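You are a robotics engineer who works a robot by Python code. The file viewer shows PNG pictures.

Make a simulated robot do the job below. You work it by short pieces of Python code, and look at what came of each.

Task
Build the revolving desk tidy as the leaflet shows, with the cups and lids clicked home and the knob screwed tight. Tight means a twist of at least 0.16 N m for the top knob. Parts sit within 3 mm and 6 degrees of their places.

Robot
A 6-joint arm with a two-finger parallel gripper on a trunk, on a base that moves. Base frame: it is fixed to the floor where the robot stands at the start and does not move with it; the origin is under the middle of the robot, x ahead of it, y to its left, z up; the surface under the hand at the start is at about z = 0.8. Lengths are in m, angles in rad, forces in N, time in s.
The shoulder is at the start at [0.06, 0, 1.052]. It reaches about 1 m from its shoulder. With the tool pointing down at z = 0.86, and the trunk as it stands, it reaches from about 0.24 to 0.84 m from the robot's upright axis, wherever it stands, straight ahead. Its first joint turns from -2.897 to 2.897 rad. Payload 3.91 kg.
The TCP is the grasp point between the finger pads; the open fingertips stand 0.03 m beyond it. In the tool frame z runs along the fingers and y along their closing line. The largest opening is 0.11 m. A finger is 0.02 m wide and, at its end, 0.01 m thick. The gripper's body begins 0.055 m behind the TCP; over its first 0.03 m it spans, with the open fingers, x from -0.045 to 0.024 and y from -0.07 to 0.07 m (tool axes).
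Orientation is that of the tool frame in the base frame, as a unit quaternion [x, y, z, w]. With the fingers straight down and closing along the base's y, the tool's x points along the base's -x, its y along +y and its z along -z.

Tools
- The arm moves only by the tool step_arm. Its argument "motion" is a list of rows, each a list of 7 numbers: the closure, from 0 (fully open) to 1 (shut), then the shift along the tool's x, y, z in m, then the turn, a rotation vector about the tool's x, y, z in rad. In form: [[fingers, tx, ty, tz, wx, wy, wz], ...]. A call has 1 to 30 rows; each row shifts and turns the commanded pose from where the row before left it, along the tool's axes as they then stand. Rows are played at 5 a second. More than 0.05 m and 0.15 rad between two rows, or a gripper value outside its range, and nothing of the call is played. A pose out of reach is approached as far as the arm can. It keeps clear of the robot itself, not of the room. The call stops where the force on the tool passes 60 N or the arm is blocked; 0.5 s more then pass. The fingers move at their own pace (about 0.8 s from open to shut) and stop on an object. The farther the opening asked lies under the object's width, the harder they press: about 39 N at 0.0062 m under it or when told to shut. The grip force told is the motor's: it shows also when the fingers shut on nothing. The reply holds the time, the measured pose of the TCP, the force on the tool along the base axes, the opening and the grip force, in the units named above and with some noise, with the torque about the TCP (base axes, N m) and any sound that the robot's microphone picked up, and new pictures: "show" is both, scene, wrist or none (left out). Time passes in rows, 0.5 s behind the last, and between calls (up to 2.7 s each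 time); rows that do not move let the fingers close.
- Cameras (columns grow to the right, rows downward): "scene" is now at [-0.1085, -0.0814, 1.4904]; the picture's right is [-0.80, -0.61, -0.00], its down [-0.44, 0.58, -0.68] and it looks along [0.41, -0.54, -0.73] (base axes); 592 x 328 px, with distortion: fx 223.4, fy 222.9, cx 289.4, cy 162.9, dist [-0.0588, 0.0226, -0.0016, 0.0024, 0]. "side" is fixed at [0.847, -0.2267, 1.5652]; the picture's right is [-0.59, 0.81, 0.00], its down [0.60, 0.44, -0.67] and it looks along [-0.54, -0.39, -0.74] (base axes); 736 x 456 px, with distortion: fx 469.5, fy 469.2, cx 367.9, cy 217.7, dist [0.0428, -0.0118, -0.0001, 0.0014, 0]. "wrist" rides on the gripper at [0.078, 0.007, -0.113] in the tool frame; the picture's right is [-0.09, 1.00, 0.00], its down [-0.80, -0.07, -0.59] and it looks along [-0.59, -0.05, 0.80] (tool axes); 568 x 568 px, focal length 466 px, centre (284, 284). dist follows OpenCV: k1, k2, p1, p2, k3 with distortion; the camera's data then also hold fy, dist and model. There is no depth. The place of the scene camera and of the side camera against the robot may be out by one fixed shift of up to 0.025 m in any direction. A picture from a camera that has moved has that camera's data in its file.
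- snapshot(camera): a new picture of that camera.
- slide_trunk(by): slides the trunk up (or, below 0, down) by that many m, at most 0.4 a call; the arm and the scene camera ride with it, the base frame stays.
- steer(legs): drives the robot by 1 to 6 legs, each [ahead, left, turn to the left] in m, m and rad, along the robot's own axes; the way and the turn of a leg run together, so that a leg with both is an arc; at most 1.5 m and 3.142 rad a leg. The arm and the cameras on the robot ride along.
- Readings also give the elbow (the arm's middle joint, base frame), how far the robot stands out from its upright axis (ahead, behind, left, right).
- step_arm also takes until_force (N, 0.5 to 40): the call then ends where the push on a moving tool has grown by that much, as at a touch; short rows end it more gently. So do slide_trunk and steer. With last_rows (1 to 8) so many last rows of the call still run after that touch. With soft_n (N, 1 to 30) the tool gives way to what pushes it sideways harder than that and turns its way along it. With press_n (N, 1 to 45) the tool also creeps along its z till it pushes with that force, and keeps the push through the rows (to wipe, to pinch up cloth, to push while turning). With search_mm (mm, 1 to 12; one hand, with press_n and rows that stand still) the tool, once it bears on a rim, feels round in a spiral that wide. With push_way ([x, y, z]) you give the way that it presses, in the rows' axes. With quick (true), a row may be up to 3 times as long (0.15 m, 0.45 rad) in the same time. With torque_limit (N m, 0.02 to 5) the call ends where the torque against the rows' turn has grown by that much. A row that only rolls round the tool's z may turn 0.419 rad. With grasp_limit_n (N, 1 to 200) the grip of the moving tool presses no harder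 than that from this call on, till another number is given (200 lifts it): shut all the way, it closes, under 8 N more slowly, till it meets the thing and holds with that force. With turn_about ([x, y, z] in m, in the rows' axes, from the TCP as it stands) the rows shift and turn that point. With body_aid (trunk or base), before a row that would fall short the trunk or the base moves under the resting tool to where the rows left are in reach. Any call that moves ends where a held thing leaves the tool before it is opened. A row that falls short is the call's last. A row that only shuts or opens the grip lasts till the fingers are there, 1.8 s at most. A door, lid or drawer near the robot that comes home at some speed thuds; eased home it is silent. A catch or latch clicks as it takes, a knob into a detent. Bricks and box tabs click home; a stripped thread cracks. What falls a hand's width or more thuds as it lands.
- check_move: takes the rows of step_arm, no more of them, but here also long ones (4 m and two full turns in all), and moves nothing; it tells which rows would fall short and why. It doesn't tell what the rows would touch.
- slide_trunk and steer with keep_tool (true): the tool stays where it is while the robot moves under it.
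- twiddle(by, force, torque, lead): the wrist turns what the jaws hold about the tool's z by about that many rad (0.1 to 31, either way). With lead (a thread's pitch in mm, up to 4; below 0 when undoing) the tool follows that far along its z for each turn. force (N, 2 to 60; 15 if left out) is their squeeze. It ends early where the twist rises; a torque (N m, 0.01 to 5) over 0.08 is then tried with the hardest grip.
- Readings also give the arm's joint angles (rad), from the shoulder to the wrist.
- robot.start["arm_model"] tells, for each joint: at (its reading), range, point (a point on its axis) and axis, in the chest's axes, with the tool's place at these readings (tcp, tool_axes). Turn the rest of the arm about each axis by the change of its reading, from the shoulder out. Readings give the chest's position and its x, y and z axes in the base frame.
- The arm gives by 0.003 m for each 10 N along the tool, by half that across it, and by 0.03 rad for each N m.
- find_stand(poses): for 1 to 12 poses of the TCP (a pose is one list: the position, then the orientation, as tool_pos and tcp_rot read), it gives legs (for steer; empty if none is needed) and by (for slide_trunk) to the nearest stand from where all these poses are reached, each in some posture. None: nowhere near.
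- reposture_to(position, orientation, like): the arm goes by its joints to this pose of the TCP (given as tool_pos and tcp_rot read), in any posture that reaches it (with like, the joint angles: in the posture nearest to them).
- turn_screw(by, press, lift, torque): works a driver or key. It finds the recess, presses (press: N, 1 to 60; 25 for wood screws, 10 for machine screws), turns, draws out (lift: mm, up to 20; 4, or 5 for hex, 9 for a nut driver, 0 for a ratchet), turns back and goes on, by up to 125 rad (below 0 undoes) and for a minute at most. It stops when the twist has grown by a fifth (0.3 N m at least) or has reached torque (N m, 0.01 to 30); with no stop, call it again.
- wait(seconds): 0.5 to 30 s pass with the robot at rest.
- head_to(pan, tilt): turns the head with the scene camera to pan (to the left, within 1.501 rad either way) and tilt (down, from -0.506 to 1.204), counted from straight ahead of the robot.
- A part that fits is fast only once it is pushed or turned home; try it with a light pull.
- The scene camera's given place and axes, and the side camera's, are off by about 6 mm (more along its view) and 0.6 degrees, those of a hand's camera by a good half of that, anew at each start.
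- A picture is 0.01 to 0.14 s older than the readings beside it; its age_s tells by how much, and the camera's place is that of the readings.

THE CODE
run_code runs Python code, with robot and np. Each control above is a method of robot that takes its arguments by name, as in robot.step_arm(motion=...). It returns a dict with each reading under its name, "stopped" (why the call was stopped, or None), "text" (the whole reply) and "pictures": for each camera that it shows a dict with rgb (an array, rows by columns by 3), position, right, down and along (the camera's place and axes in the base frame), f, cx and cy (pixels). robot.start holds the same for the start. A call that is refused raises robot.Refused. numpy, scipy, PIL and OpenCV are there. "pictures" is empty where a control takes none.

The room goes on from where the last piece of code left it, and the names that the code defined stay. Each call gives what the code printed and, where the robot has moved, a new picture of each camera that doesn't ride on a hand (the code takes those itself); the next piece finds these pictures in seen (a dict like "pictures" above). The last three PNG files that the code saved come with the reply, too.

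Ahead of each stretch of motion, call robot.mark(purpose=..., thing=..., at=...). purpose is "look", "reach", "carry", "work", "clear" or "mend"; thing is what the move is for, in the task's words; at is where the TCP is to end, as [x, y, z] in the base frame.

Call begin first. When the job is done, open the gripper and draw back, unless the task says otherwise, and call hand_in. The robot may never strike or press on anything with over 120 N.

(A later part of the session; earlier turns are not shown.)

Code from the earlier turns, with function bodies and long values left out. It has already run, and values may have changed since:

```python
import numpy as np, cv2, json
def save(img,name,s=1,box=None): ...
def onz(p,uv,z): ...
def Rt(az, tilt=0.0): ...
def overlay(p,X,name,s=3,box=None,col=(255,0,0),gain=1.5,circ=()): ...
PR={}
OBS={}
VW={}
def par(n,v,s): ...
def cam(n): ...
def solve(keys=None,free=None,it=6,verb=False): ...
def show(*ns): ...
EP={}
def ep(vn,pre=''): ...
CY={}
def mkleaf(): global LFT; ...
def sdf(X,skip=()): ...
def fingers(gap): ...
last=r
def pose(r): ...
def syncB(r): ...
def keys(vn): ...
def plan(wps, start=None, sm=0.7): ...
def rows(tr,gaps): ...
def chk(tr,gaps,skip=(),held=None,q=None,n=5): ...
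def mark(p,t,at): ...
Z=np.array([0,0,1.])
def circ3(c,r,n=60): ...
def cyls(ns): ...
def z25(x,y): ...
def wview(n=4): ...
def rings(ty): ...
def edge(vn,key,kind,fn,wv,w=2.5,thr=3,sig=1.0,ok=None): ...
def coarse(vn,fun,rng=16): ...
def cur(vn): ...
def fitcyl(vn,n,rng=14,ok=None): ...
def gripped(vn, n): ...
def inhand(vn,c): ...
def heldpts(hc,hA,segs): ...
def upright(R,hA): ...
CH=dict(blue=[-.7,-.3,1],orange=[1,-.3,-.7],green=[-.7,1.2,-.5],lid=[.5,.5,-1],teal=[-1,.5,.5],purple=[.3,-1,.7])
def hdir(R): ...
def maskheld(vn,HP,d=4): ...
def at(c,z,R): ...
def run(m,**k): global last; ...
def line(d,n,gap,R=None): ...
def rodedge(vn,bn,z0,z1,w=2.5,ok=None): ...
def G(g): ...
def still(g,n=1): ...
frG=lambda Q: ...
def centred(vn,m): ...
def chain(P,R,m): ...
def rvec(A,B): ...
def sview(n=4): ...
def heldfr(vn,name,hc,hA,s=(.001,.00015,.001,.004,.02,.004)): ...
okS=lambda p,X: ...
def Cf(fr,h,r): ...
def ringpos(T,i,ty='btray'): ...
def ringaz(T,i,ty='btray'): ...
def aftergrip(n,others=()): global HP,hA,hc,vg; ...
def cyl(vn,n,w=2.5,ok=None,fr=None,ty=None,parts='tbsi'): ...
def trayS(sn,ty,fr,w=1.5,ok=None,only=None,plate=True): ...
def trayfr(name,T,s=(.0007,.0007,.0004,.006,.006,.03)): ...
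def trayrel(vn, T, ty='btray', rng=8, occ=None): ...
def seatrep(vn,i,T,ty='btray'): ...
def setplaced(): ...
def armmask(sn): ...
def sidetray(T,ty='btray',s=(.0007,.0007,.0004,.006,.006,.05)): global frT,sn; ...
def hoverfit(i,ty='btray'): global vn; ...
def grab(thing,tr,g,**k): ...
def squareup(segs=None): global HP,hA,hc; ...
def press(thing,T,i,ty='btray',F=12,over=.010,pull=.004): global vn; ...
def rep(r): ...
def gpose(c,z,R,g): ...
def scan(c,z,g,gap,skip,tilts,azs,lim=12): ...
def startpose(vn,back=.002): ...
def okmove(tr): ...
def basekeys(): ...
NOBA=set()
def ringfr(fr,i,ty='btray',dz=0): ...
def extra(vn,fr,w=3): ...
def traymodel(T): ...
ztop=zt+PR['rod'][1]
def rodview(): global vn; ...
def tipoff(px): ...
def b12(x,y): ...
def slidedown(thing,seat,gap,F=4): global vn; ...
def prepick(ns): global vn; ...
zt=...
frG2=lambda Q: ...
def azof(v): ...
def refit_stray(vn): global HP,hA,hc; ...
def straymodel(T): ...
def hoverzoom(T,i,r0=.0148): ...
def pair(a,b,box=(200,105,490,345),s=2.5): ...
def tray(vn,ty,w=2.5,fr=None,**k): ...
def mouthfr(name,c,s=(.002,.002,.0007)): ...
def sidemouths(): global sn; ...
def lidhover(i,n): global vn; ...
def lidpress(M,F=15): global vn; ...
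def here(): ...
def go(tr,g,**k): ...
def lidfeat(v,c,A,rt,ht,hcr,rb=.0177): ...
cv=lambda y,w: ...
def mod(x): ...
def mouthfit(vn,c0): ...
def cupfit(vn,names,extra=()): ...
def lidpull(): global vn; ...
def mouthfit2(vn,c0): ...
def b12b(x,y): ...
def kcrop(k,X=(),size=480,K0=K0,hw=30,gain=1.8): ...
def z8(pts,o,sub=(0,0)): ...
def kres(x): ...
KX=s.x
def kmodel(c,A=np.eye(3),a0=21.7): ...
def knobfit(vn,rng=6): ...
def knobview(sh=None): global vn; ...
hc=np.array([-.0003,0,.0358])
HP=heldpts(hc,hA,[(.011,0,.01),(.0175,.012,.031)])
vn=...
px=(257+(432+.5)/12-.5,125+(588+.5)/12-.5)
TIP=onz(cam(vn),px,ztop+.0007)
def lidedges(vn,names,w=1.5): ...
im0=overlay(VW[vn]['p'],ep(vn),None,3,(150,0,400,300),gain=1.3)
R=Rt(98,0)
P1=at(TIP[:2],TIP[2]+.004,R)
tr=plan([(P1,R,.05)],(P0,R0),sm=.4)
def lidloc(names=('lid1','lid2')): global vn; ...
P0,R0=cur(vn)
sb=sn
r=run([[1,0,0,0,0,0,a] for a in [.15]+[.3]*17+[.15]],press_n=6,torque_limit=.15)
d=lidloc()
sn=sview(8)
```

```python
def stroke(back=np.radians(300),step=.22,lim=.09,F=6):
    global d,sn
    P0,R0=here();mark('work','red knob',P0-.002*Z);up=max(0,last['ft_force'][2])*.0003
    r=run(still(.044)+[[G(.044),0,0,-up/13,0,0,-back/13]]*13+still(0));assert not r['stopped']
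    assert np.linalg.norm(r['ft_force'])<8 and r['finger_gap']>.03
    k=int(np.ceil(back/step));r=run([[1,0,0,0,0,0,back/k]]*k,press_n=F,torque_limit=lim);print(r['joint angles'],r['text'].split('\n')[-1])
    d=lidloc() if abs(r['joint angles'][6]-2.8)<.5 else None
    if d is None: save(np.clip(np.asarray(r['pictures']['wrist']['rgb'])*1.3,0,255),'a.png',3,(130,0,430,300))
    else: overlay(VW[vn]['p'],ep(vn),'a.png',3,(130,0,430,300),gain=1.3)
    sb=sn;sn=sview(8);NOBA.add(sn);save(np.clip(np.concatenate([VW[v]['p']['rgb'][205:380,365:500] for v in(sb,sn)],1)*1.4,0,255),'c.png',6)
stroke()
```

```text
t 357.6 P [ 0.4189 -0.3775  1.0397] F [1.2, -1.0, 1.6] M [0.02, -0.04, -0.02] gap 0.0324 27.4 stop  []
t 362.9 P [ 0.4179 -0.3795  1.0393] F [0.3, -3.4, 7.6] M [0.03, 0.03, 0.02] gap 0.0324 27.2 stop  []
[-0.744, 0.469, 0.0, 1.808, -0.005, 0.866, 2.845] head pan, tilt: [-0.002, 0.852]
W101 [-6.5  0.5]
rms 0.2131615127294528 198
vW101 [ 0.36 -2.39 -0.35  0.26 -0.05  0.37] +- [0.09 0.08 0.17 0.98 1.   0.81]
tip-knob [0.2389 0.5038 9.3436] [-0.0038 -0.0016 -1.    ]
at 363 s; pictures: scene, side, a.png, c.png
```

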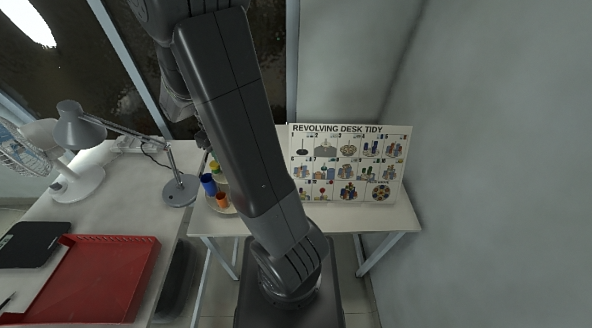

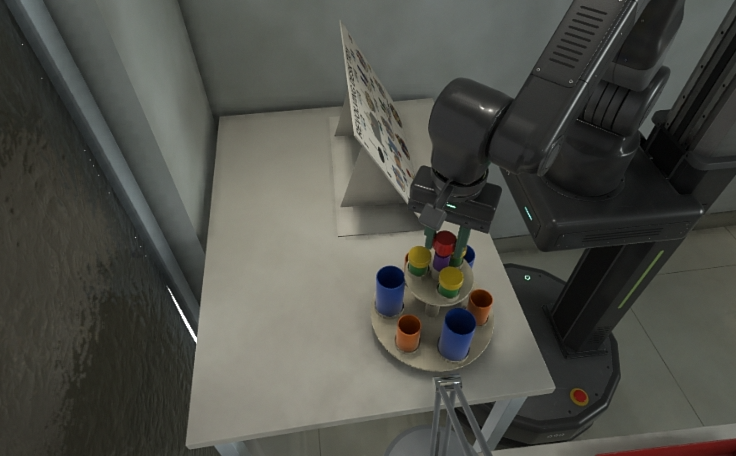

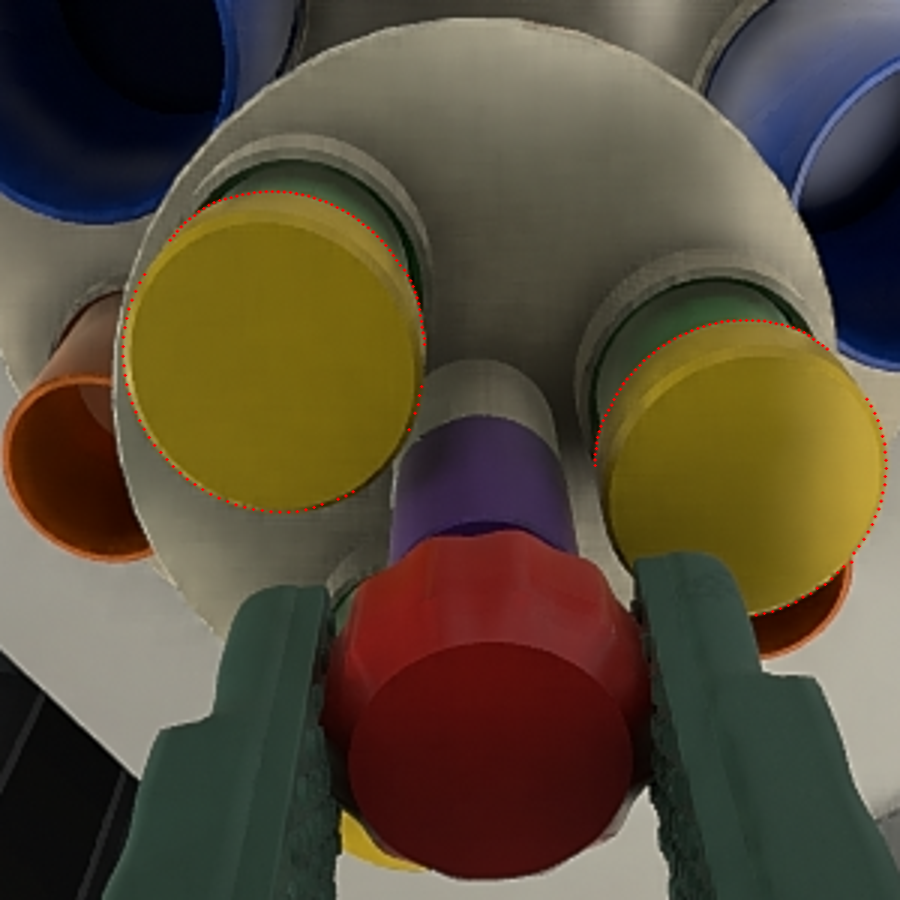

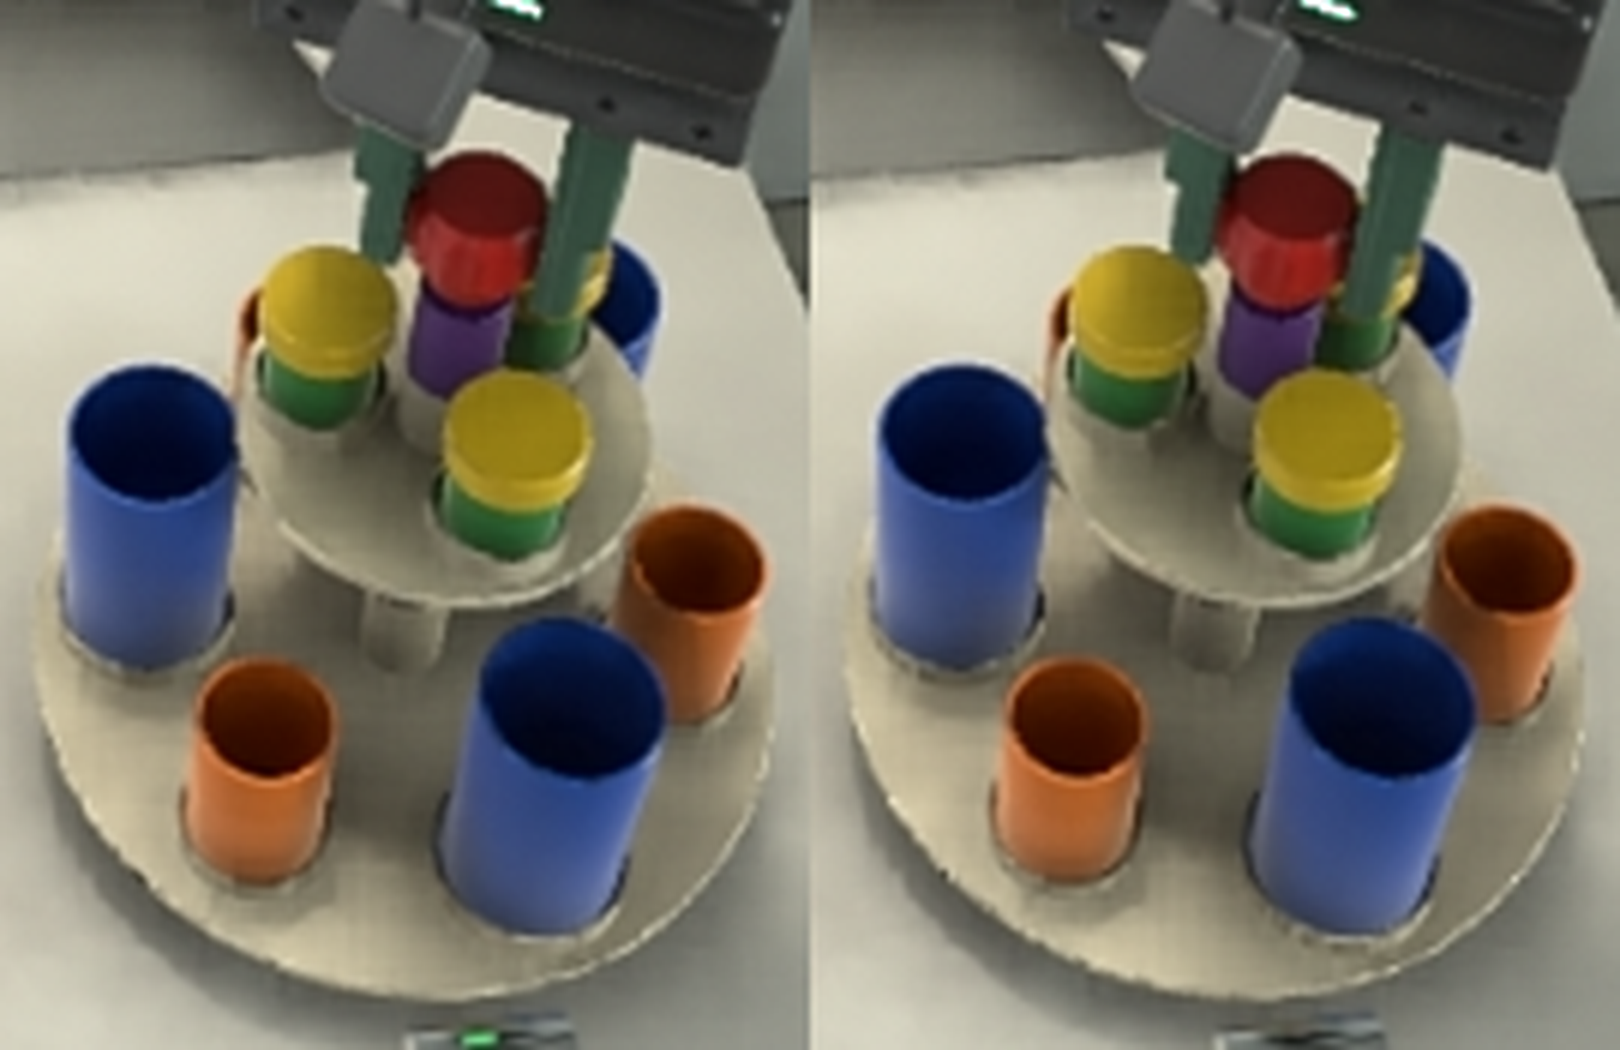

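```python
stroke()
```

```text
t 367.3 P [ 0.4169 -0.3771  1.039 ] F [-1.0, 1.9, -0.4] M [0.03, -0.04, 0.02] gap 0.0324 27.1 stop  []
t 373.0 P [ 0.417  -0.3788  1.0385] F [-3.4, -3.4, 5.5] M [0.03, 0.0, 0.04] gap 0.0324 26.8 stop  []
[-0.744, 0.469, 0.0, 1.81, -0.005, 0.862, 2.841] head pan, tilt: [-0.002, 0.852]
W102 [-3.  2.]
rms 0.2549181056714865 195
vW102 [ 0.79 -1.04 -0.48  0.5  -0.06  1.4 ] +- [0.09 0.08 0.17 0.98 1.   0.82]
tip-knob [1.0328 0.6251 9.9733] [-0.0036 -0.0025 -1.    ]
at 373 s; pictures: scene, side, a.png, c.png
```

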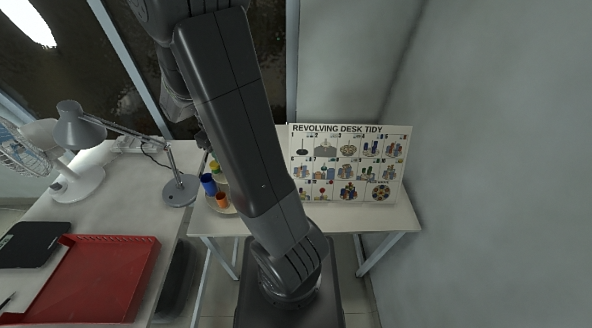

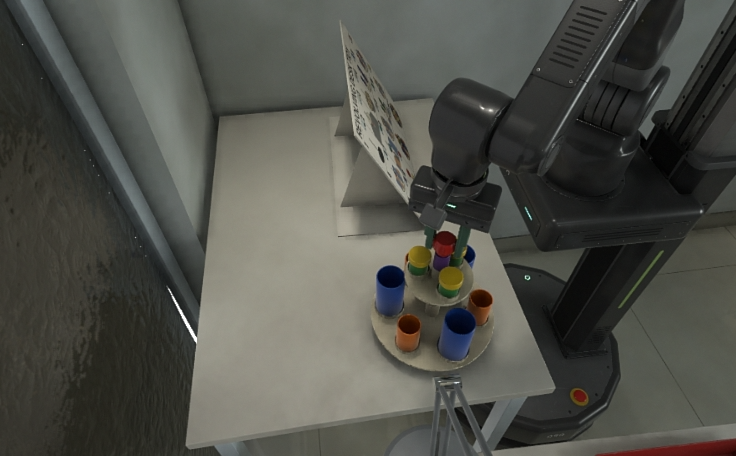

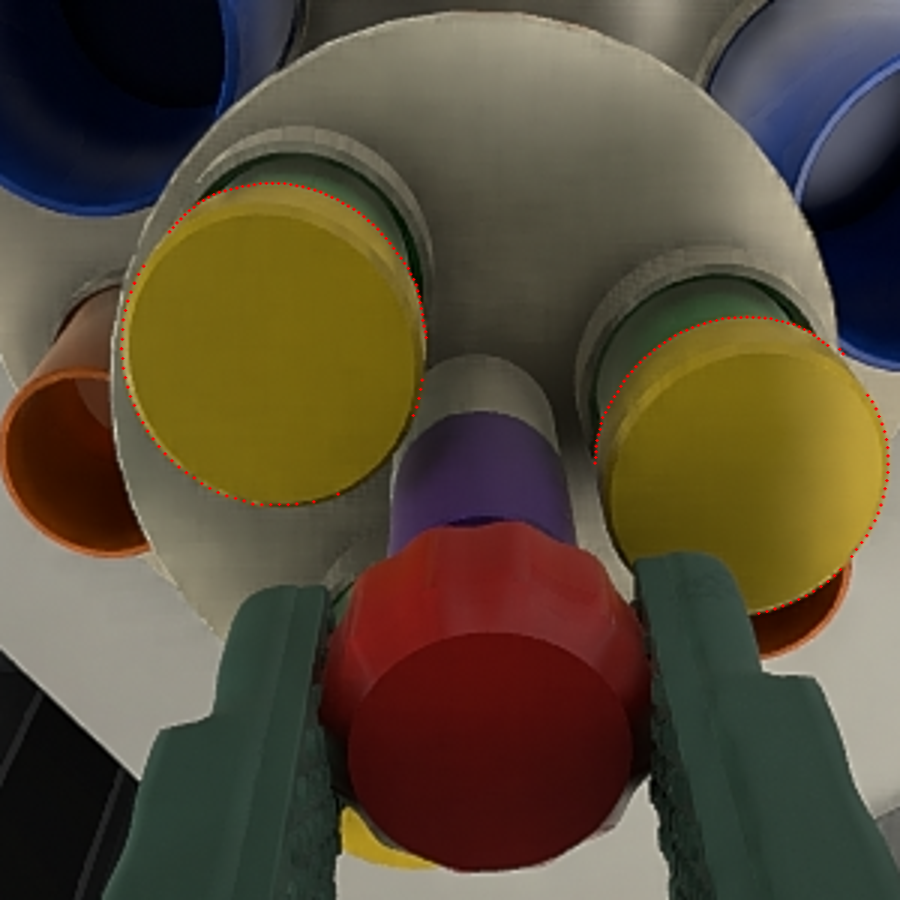

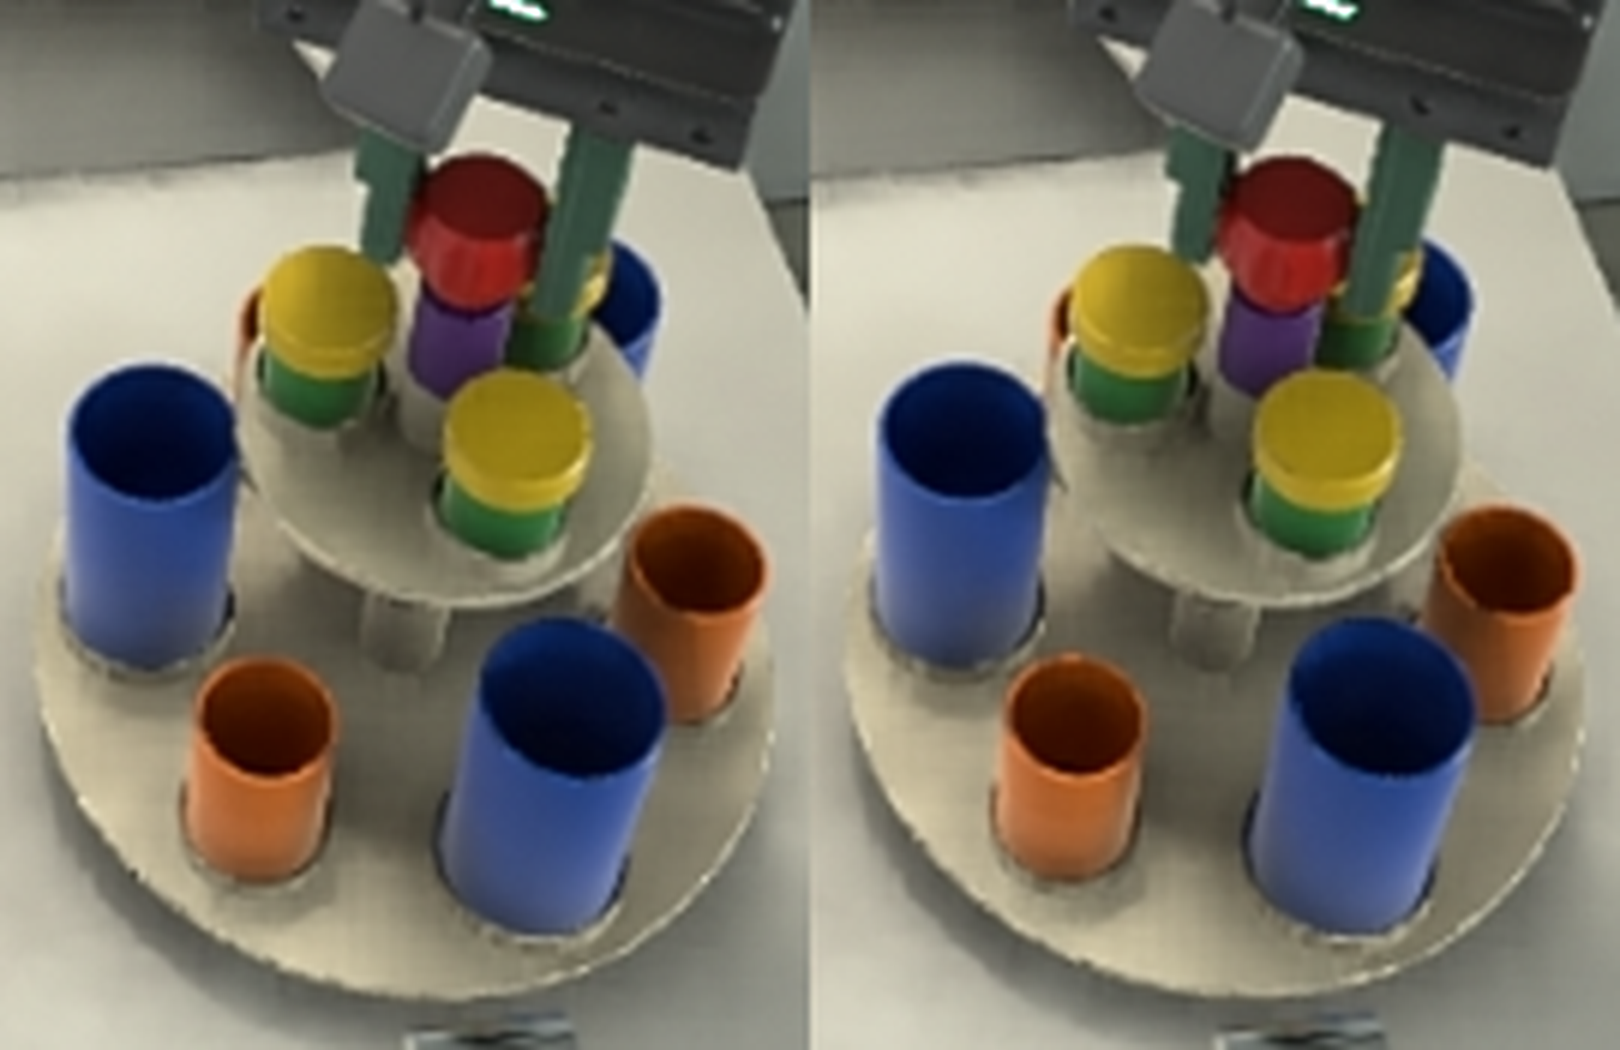

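```python
def knobrel():
    global vn
    vn=wview(8);NOBA.add(vn);P,Rr=cur(vn);nm='K'+vn;par(nm,P+Rr@[0,0,.005],np.array([.003,.003,.002]));VW[vn]['occ']={}
    f=lambda w:edge(vn,'knobT.top','all',lambda Q:(Q[nm],KX[3]/1000,0),None,w,thr=.5)
    coarse(vn,lambda:f(1.5),12);solve(keys(vn),[nm]);f(1.2);solve(keys(vn),[nm],verb=True);h=Rr.T@(PR[nm]-P);print(vn,'knob top in hand',h*1000,'z',PR[nm][2]-zt)
    overlay(VW[vn]['p'],ep(vn),'b.png',3,(130,0,430,310),gain=1.3)
    for k in keys(vn): OBS.pop(k)
    return h
def windback(back=np.radians(300)):
    P0,R0=here();mark('work','red knob',P0);up=max(0,last['ft_force'][2])*.0002;k=int(np.ceil(back/.41))
    r=run(still(.044)+[[G(.044),0,0,-up/k,0,0,-back/k]]*k);assert not r['stopped'];return knobrel()
h=knobrel();h=windback()
```

```text
rms 0.17629968971576787 95
W103 knob top in hand [ 1.2498 -0.0052  5.0798] z 0.23532394537077395
t 376.8 P [ 0.4167 -0.3774  1.0375] F [0.2, 0.3, -1.0] M [-0.05, -0.01, 0.0] gap 0.0436 0.1 stop  []
rms 0.19208590532206993 120
W104 knob top in hand [ 0.5641 -0.0324  4.5485] z 0.2351651431999563
at 377 s; pictures: scene, side, b.png
```

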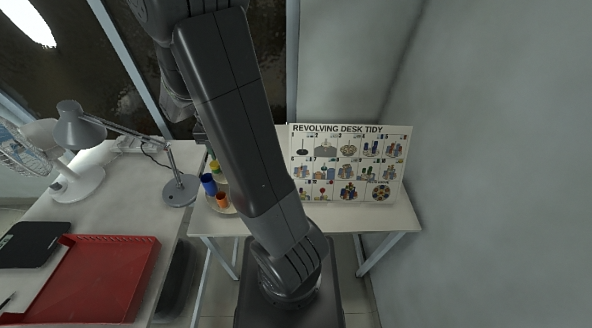

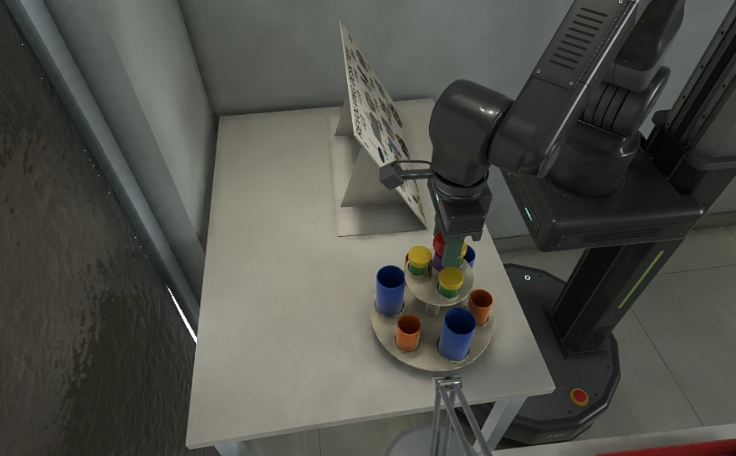

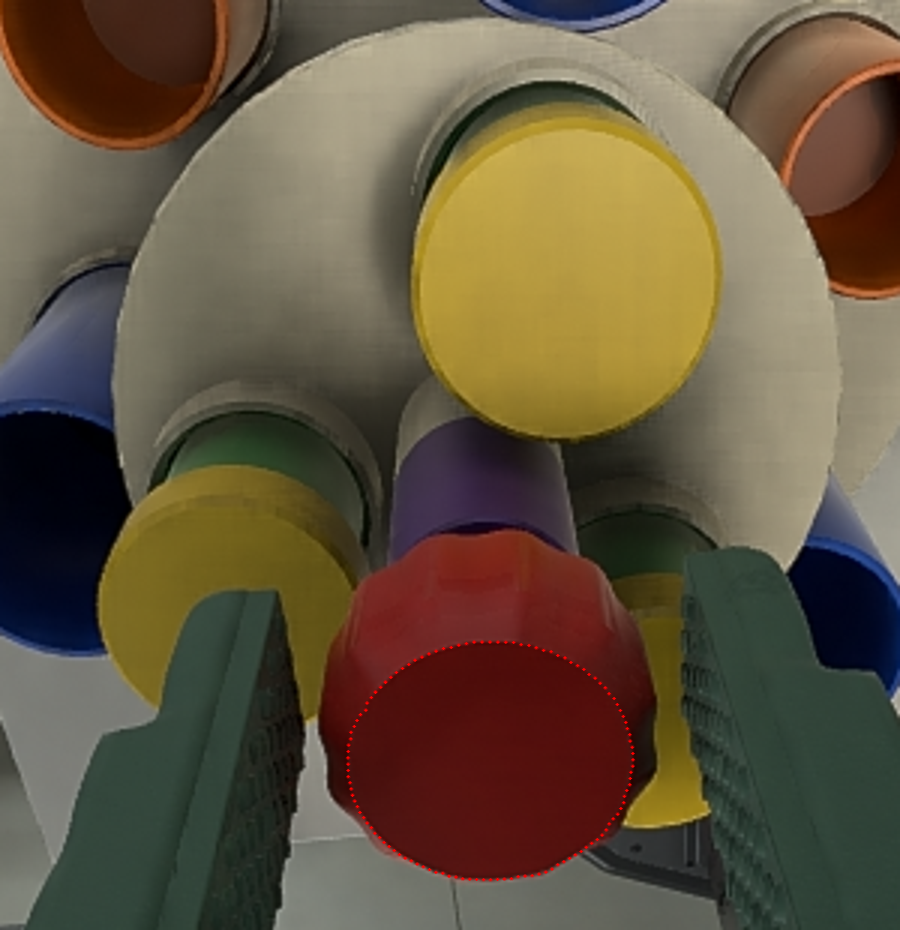

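```python
def turnon(h,back=np.radians(300),step=.22,lim=.09,F=6):
    global sn
    P0,R0=here();mark('work','red knob',P0-.0012*Z)
    r=run([[1,h[0]+.0002,h[1],0,0,0,0]]+still(0,4));assert np.linalg.norm(r['ft_force'])<8 and .03<r['finger_gap']<.0355
    k=int(np.ceil(back/step));r=run([[1,0,0,0,0,0,back/k]]*k,press_n=F,torque_limit=lim);print(r['joint angles'],r['text'].split('\n')[-1])
    knobrel();sb=sn;sn=sview(8);NOBA.add(sn);save(np.clip(np.concatenate([VW[v]['p']['rgb'][205:380,365:500] for v in(sb,sn)],1)*1.4,0,255),'c.png',6);return r
r=turnon(h)
```

```text
t 378.5 P [ 0.4172 -0.3778  1.0371] F [-1.8, 1.6, -0.6] M [0.05, -0.01, 0.01] gap 0.0324 26.7 stop  ['mean force: [-1.54, 1.42, 0.09]']
t 383.8 P [ 0.4179 -0.3783  1.0353] F [-2.2, -1.3, 6.2] M [0.0, 0.01, 0.02] gap 0.0324 26.7 stop  []
[-0.744, 0.475, 0.0, 1.81, -0.003, 0.857, 2.843] head pan, tilt: [-0.002, 0.852]
rms 0.14734819562094142 95
W105 knob top in hand [-0.2183 -0.0104  4.2854] z 0.23411129475849835
at 384 s; pictures: scene, side, b.png, c.png
```

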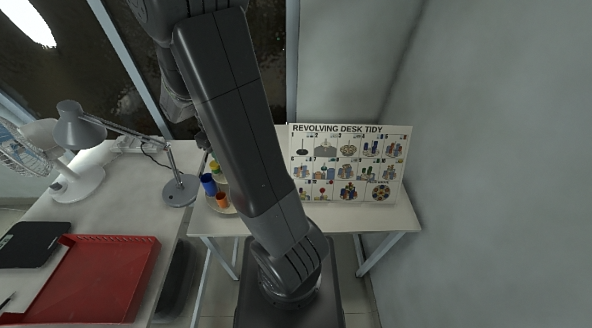

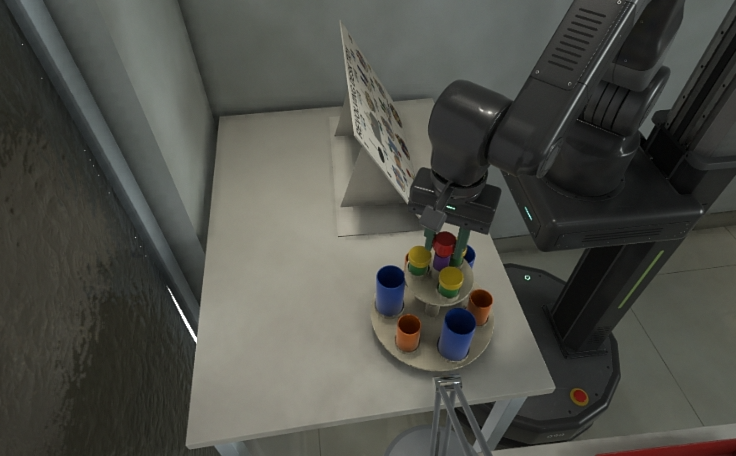

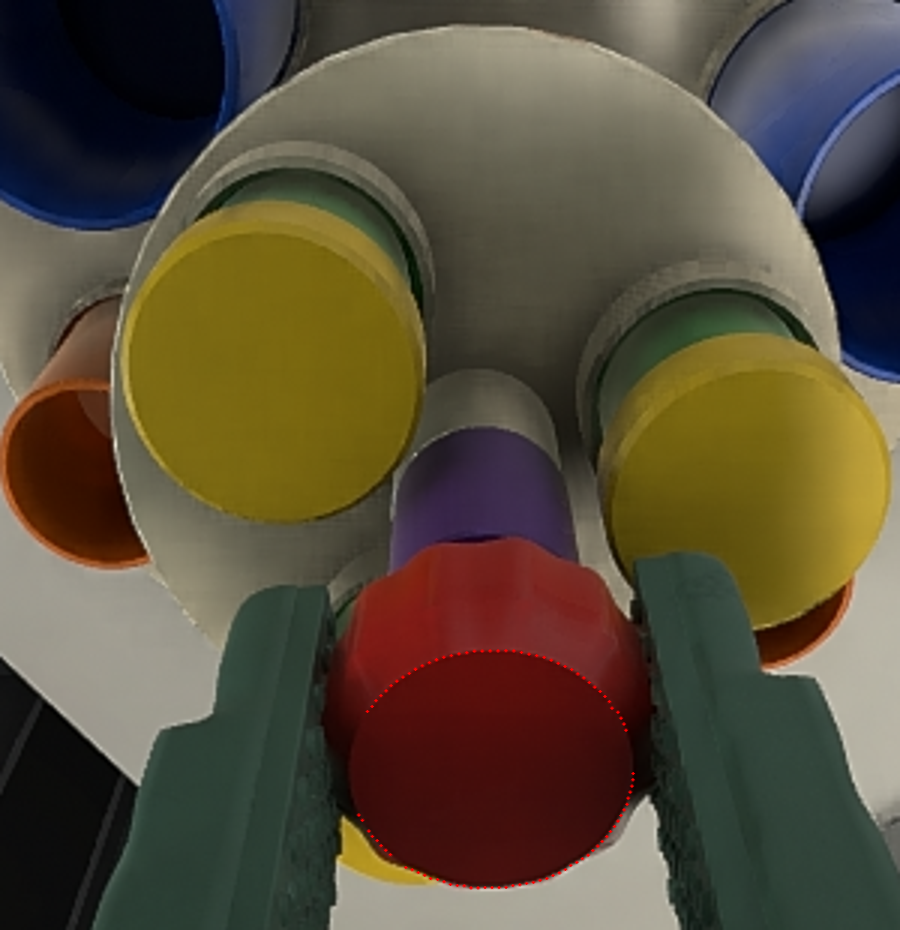

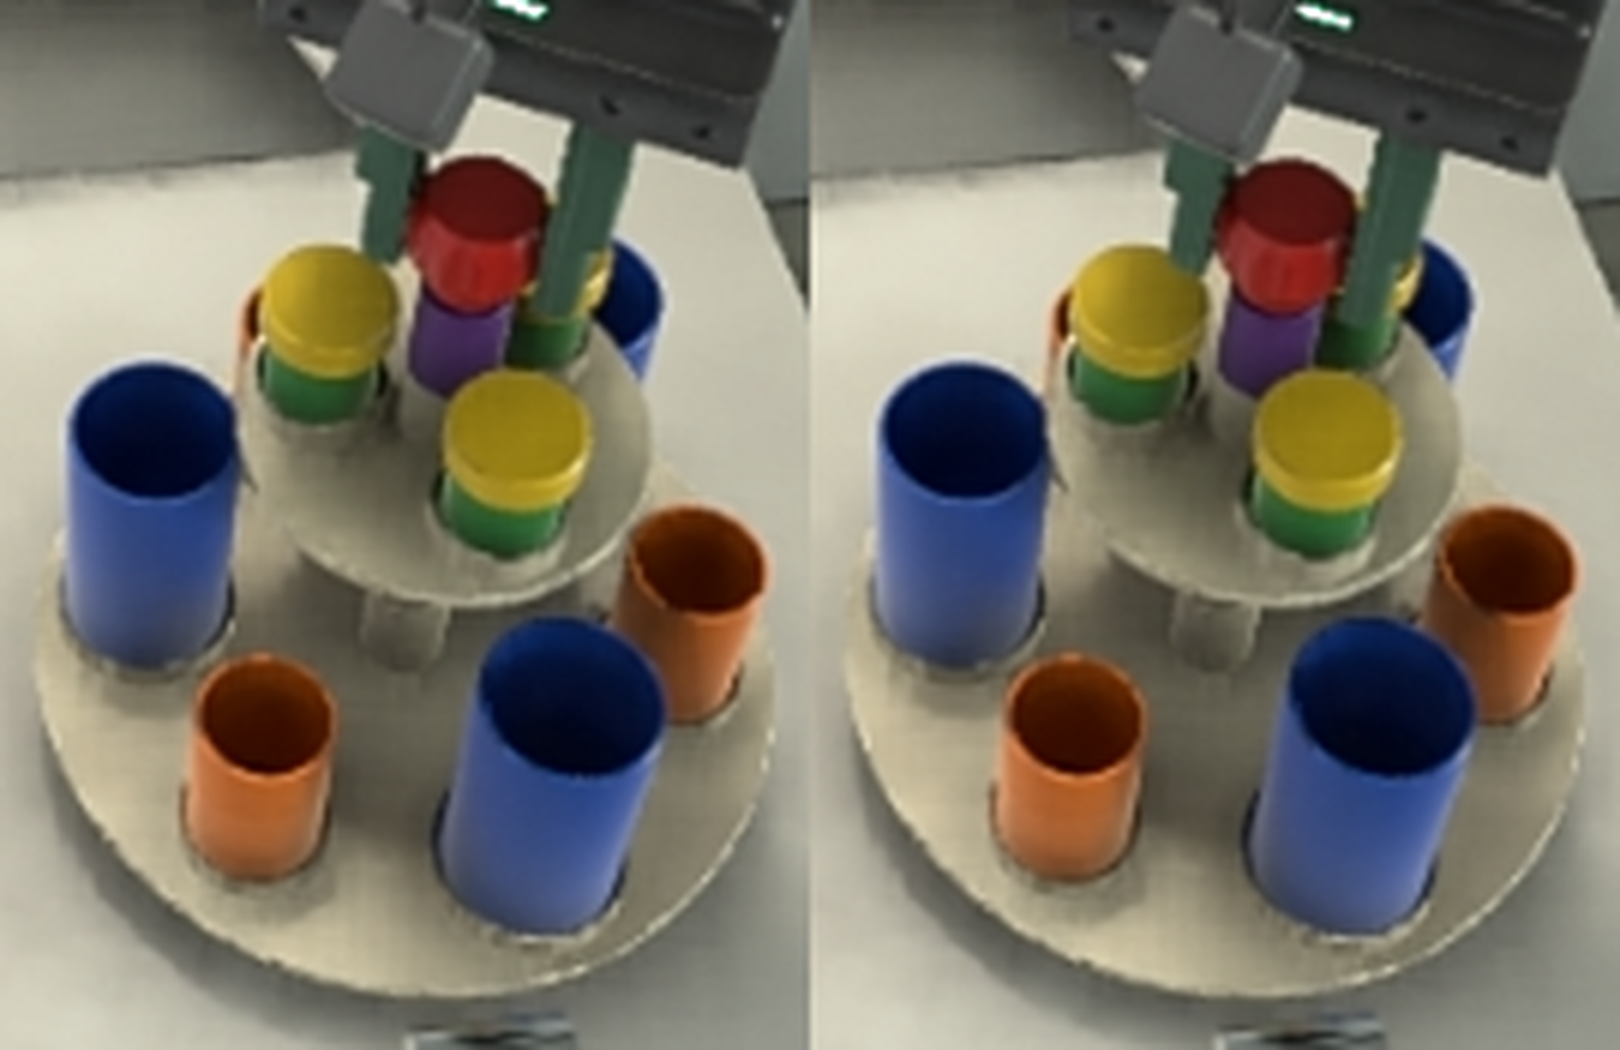

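```python
h=windback();assert np.hypot(*h[:2])<.003;r=turnon(h)
```

```text
t 387.5 P [ 0.4176 -0.3777  1.0339] F [-0.1, 0.1, 0.0] M [-0.01, 0.01, 0.01] gap 0.0444 0.0 stop  []
rms 0.17101295510660586 116
W106 knob top in hand [-0.1307  0.2496  1.9153] z 0.23350403995016344
t 389.2 P [ 0.4184 -0.3775  1.0346] F [-0.5, 1.9, 0.8] M [0.07, -0.01, -0.02] gap 0.0329 26.9 stop  ['mean force: [-0.79, 1.59, 1.19]']
t 393.4 P [ 0.4185 -0.3792  1.0342] F [-1.1, -2.0, 0.1] M [-0.01, 0.0, -0.14] gap 0.0329 26.8 stop stopped in row 19: the torque grew by the amount asked []
[-0.742, 0.478, 0.0, 1.812, -0.003, 0.848, 1.3] stopped in row 19: the torque grew by the amount asked; the commanded pose is now the measured one
rms 0.13381045700178926 106
W107 knob top in hand [ 0.211  -0.0532  2.7056] z 0.23434578629659464
at 393 s; pictures: scene, side, b.png, c.png
```

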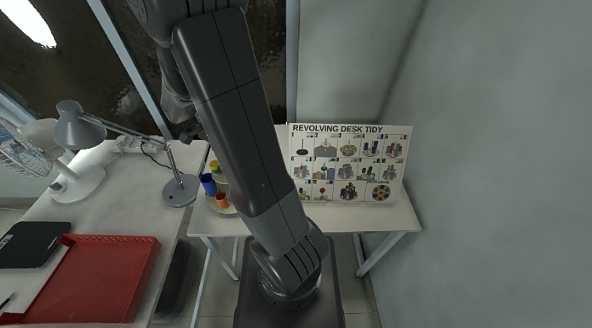

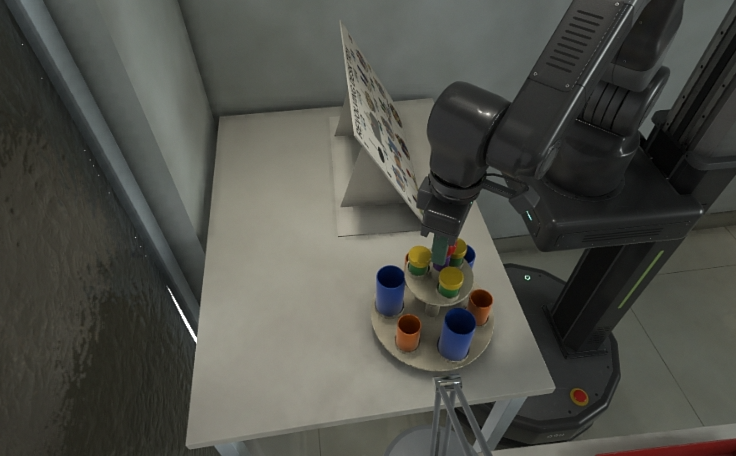

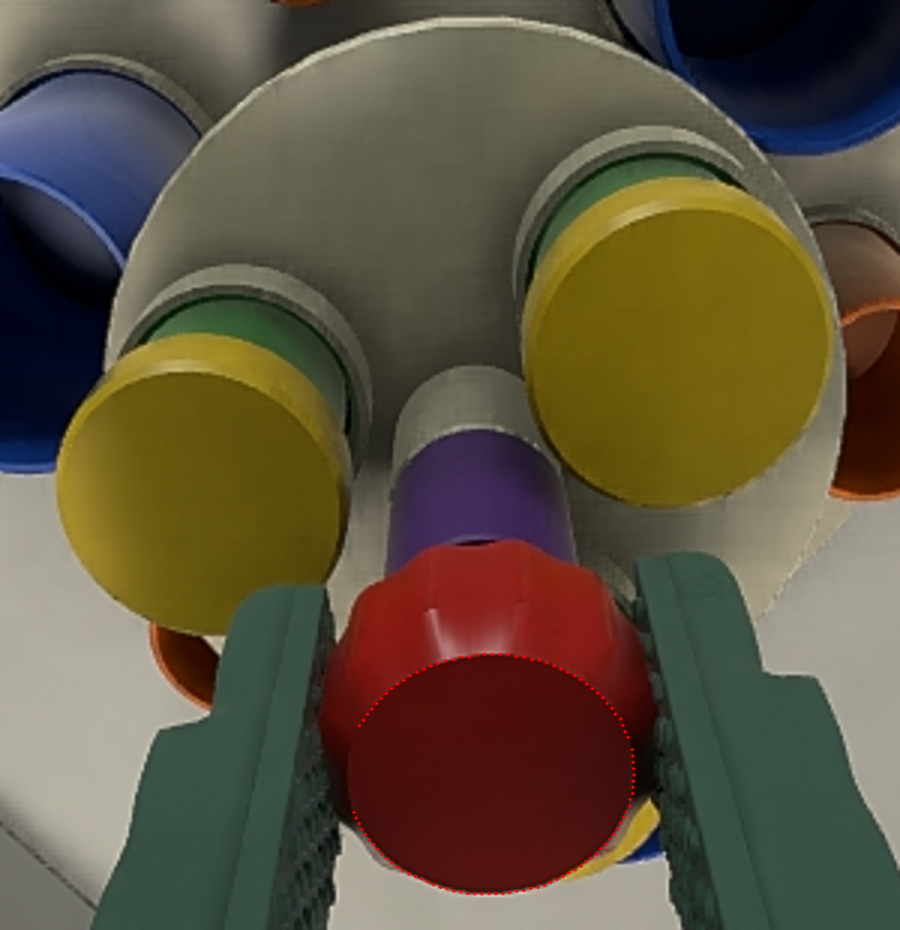

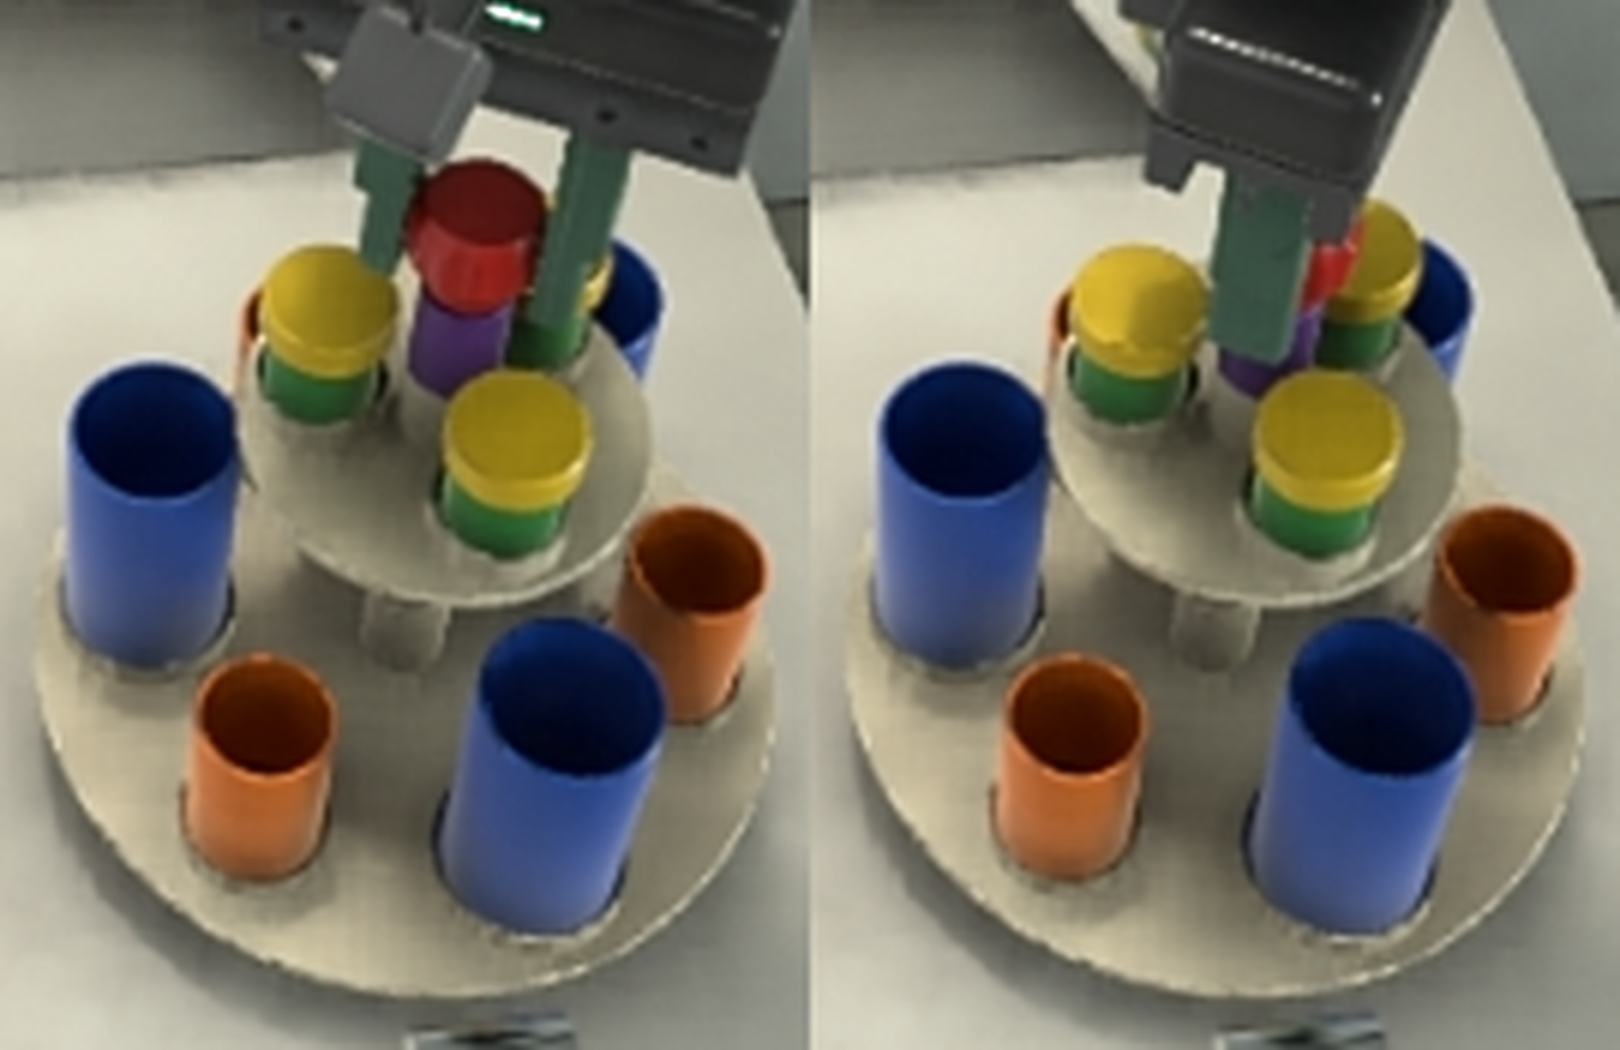

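```python
P0,R0=here();mark('work','red knob',P0)
r=run([[1,0,0,0,0,0,.02]]*5,press_n=8,torque_limit=.45);print(r['text'])
```

```text
t 394.7 P [ 0.4184 -0.3792  1.0342] F [-0.8, -2.4, 9.0] M [0.02, 0.04, 0.19] gap 0.0329 26.9 stop  []
clock: 394.7
tool_pos: [0.4184, -0.3792, 1.0342]
tcp_rot: [0.667, 0.745, 0.0, 0.002]
ft_force: [-0.8, -2.4, 9.0]
moment: [0.02, 0.04, 0.19]
finger_gap: 0.0329
gripper_force: 26.9
joint angles: [-0.742, 0.48, 0.0, 1.81, -0.003, 0.846, 1.388]
elbow: [0.1868, -0.2982, 1.5116]
joints allow a turn about the tool's z of: [1.571, -4.363]
trunk travel left (down, up): [-0.524, 0.016]
robot x, y, heading: [-0.0093, -0.2387, -0.814]
stands out: [0.447, 0.28, 0.324, 0.28]
chest position: [-0.0086, -0.2404, 1.1097]
chest axes: [[0.6849, -0.7286, -0.0002], [0.7286, 0.6849, -0.0002], [0.0003, 0.0, 1.0]]
head pan, tilt: [-0.002, 0.852]
at 395 s; pictures: scene, side
```

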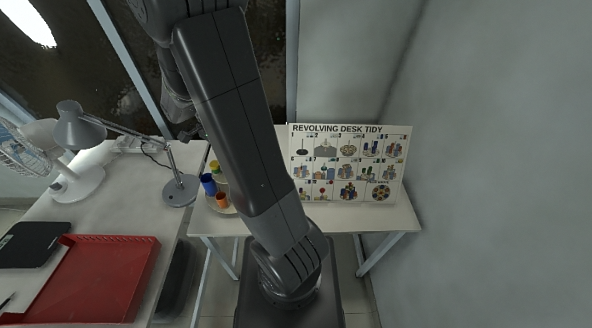

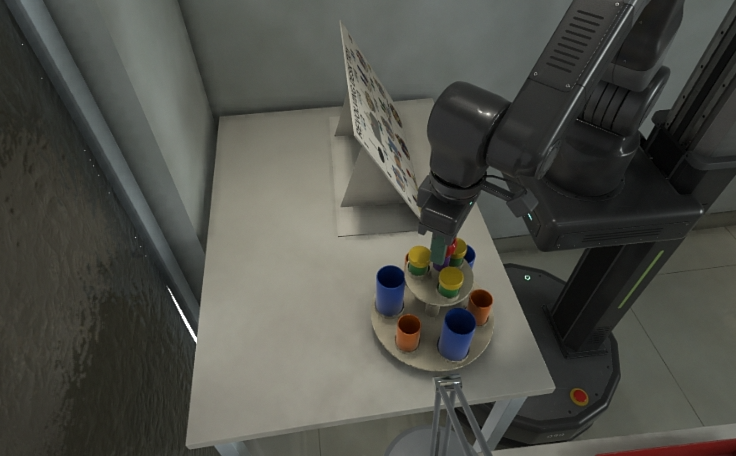

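```python
va=vn;vb=wview(6);NOBA.add(vb)
r=run([[1,0,0,0,0,0,.02]]*4,press_n=8,torque_limit=.16);print(r['joint angles'],r['text'].split('\n')[-1])
vn=wview(6);NOBA.add(vn)
save(np.clip(np.concatenate([VW[v]['p']['rgb'][110:305,225:365] for v in(va,vb,vn)],1)*1.5,0,255),'a.png',4)
sb=sn;sn=sview(8);NOBA.add(sn);save(np.clip(np.concatenate([VW[v]['p']['rgb'][205:380,365:500] for v in(sb,sn)],1)*1.4,0,255),'c.png',6)
print(robot.snapshot(camera='wrist').keys())
```

```text
t 395.8 P [ 0.4183 -0.3792  1.0342] F [-1.2, -3.0, 9.5] M [0.05, 0.03, 0.28] gap 0.0329 26.5 stop  []
[-0.742, 0.48, 0.0, 1.812, -0.003, 0.846, 1.466] head pan, tilt: [-0.002, 0.852]
dict_keys(['stopped', 'text', 'taken', 'pictures'])
at 396 s; pictures: scene, side, a.png, c.png
```

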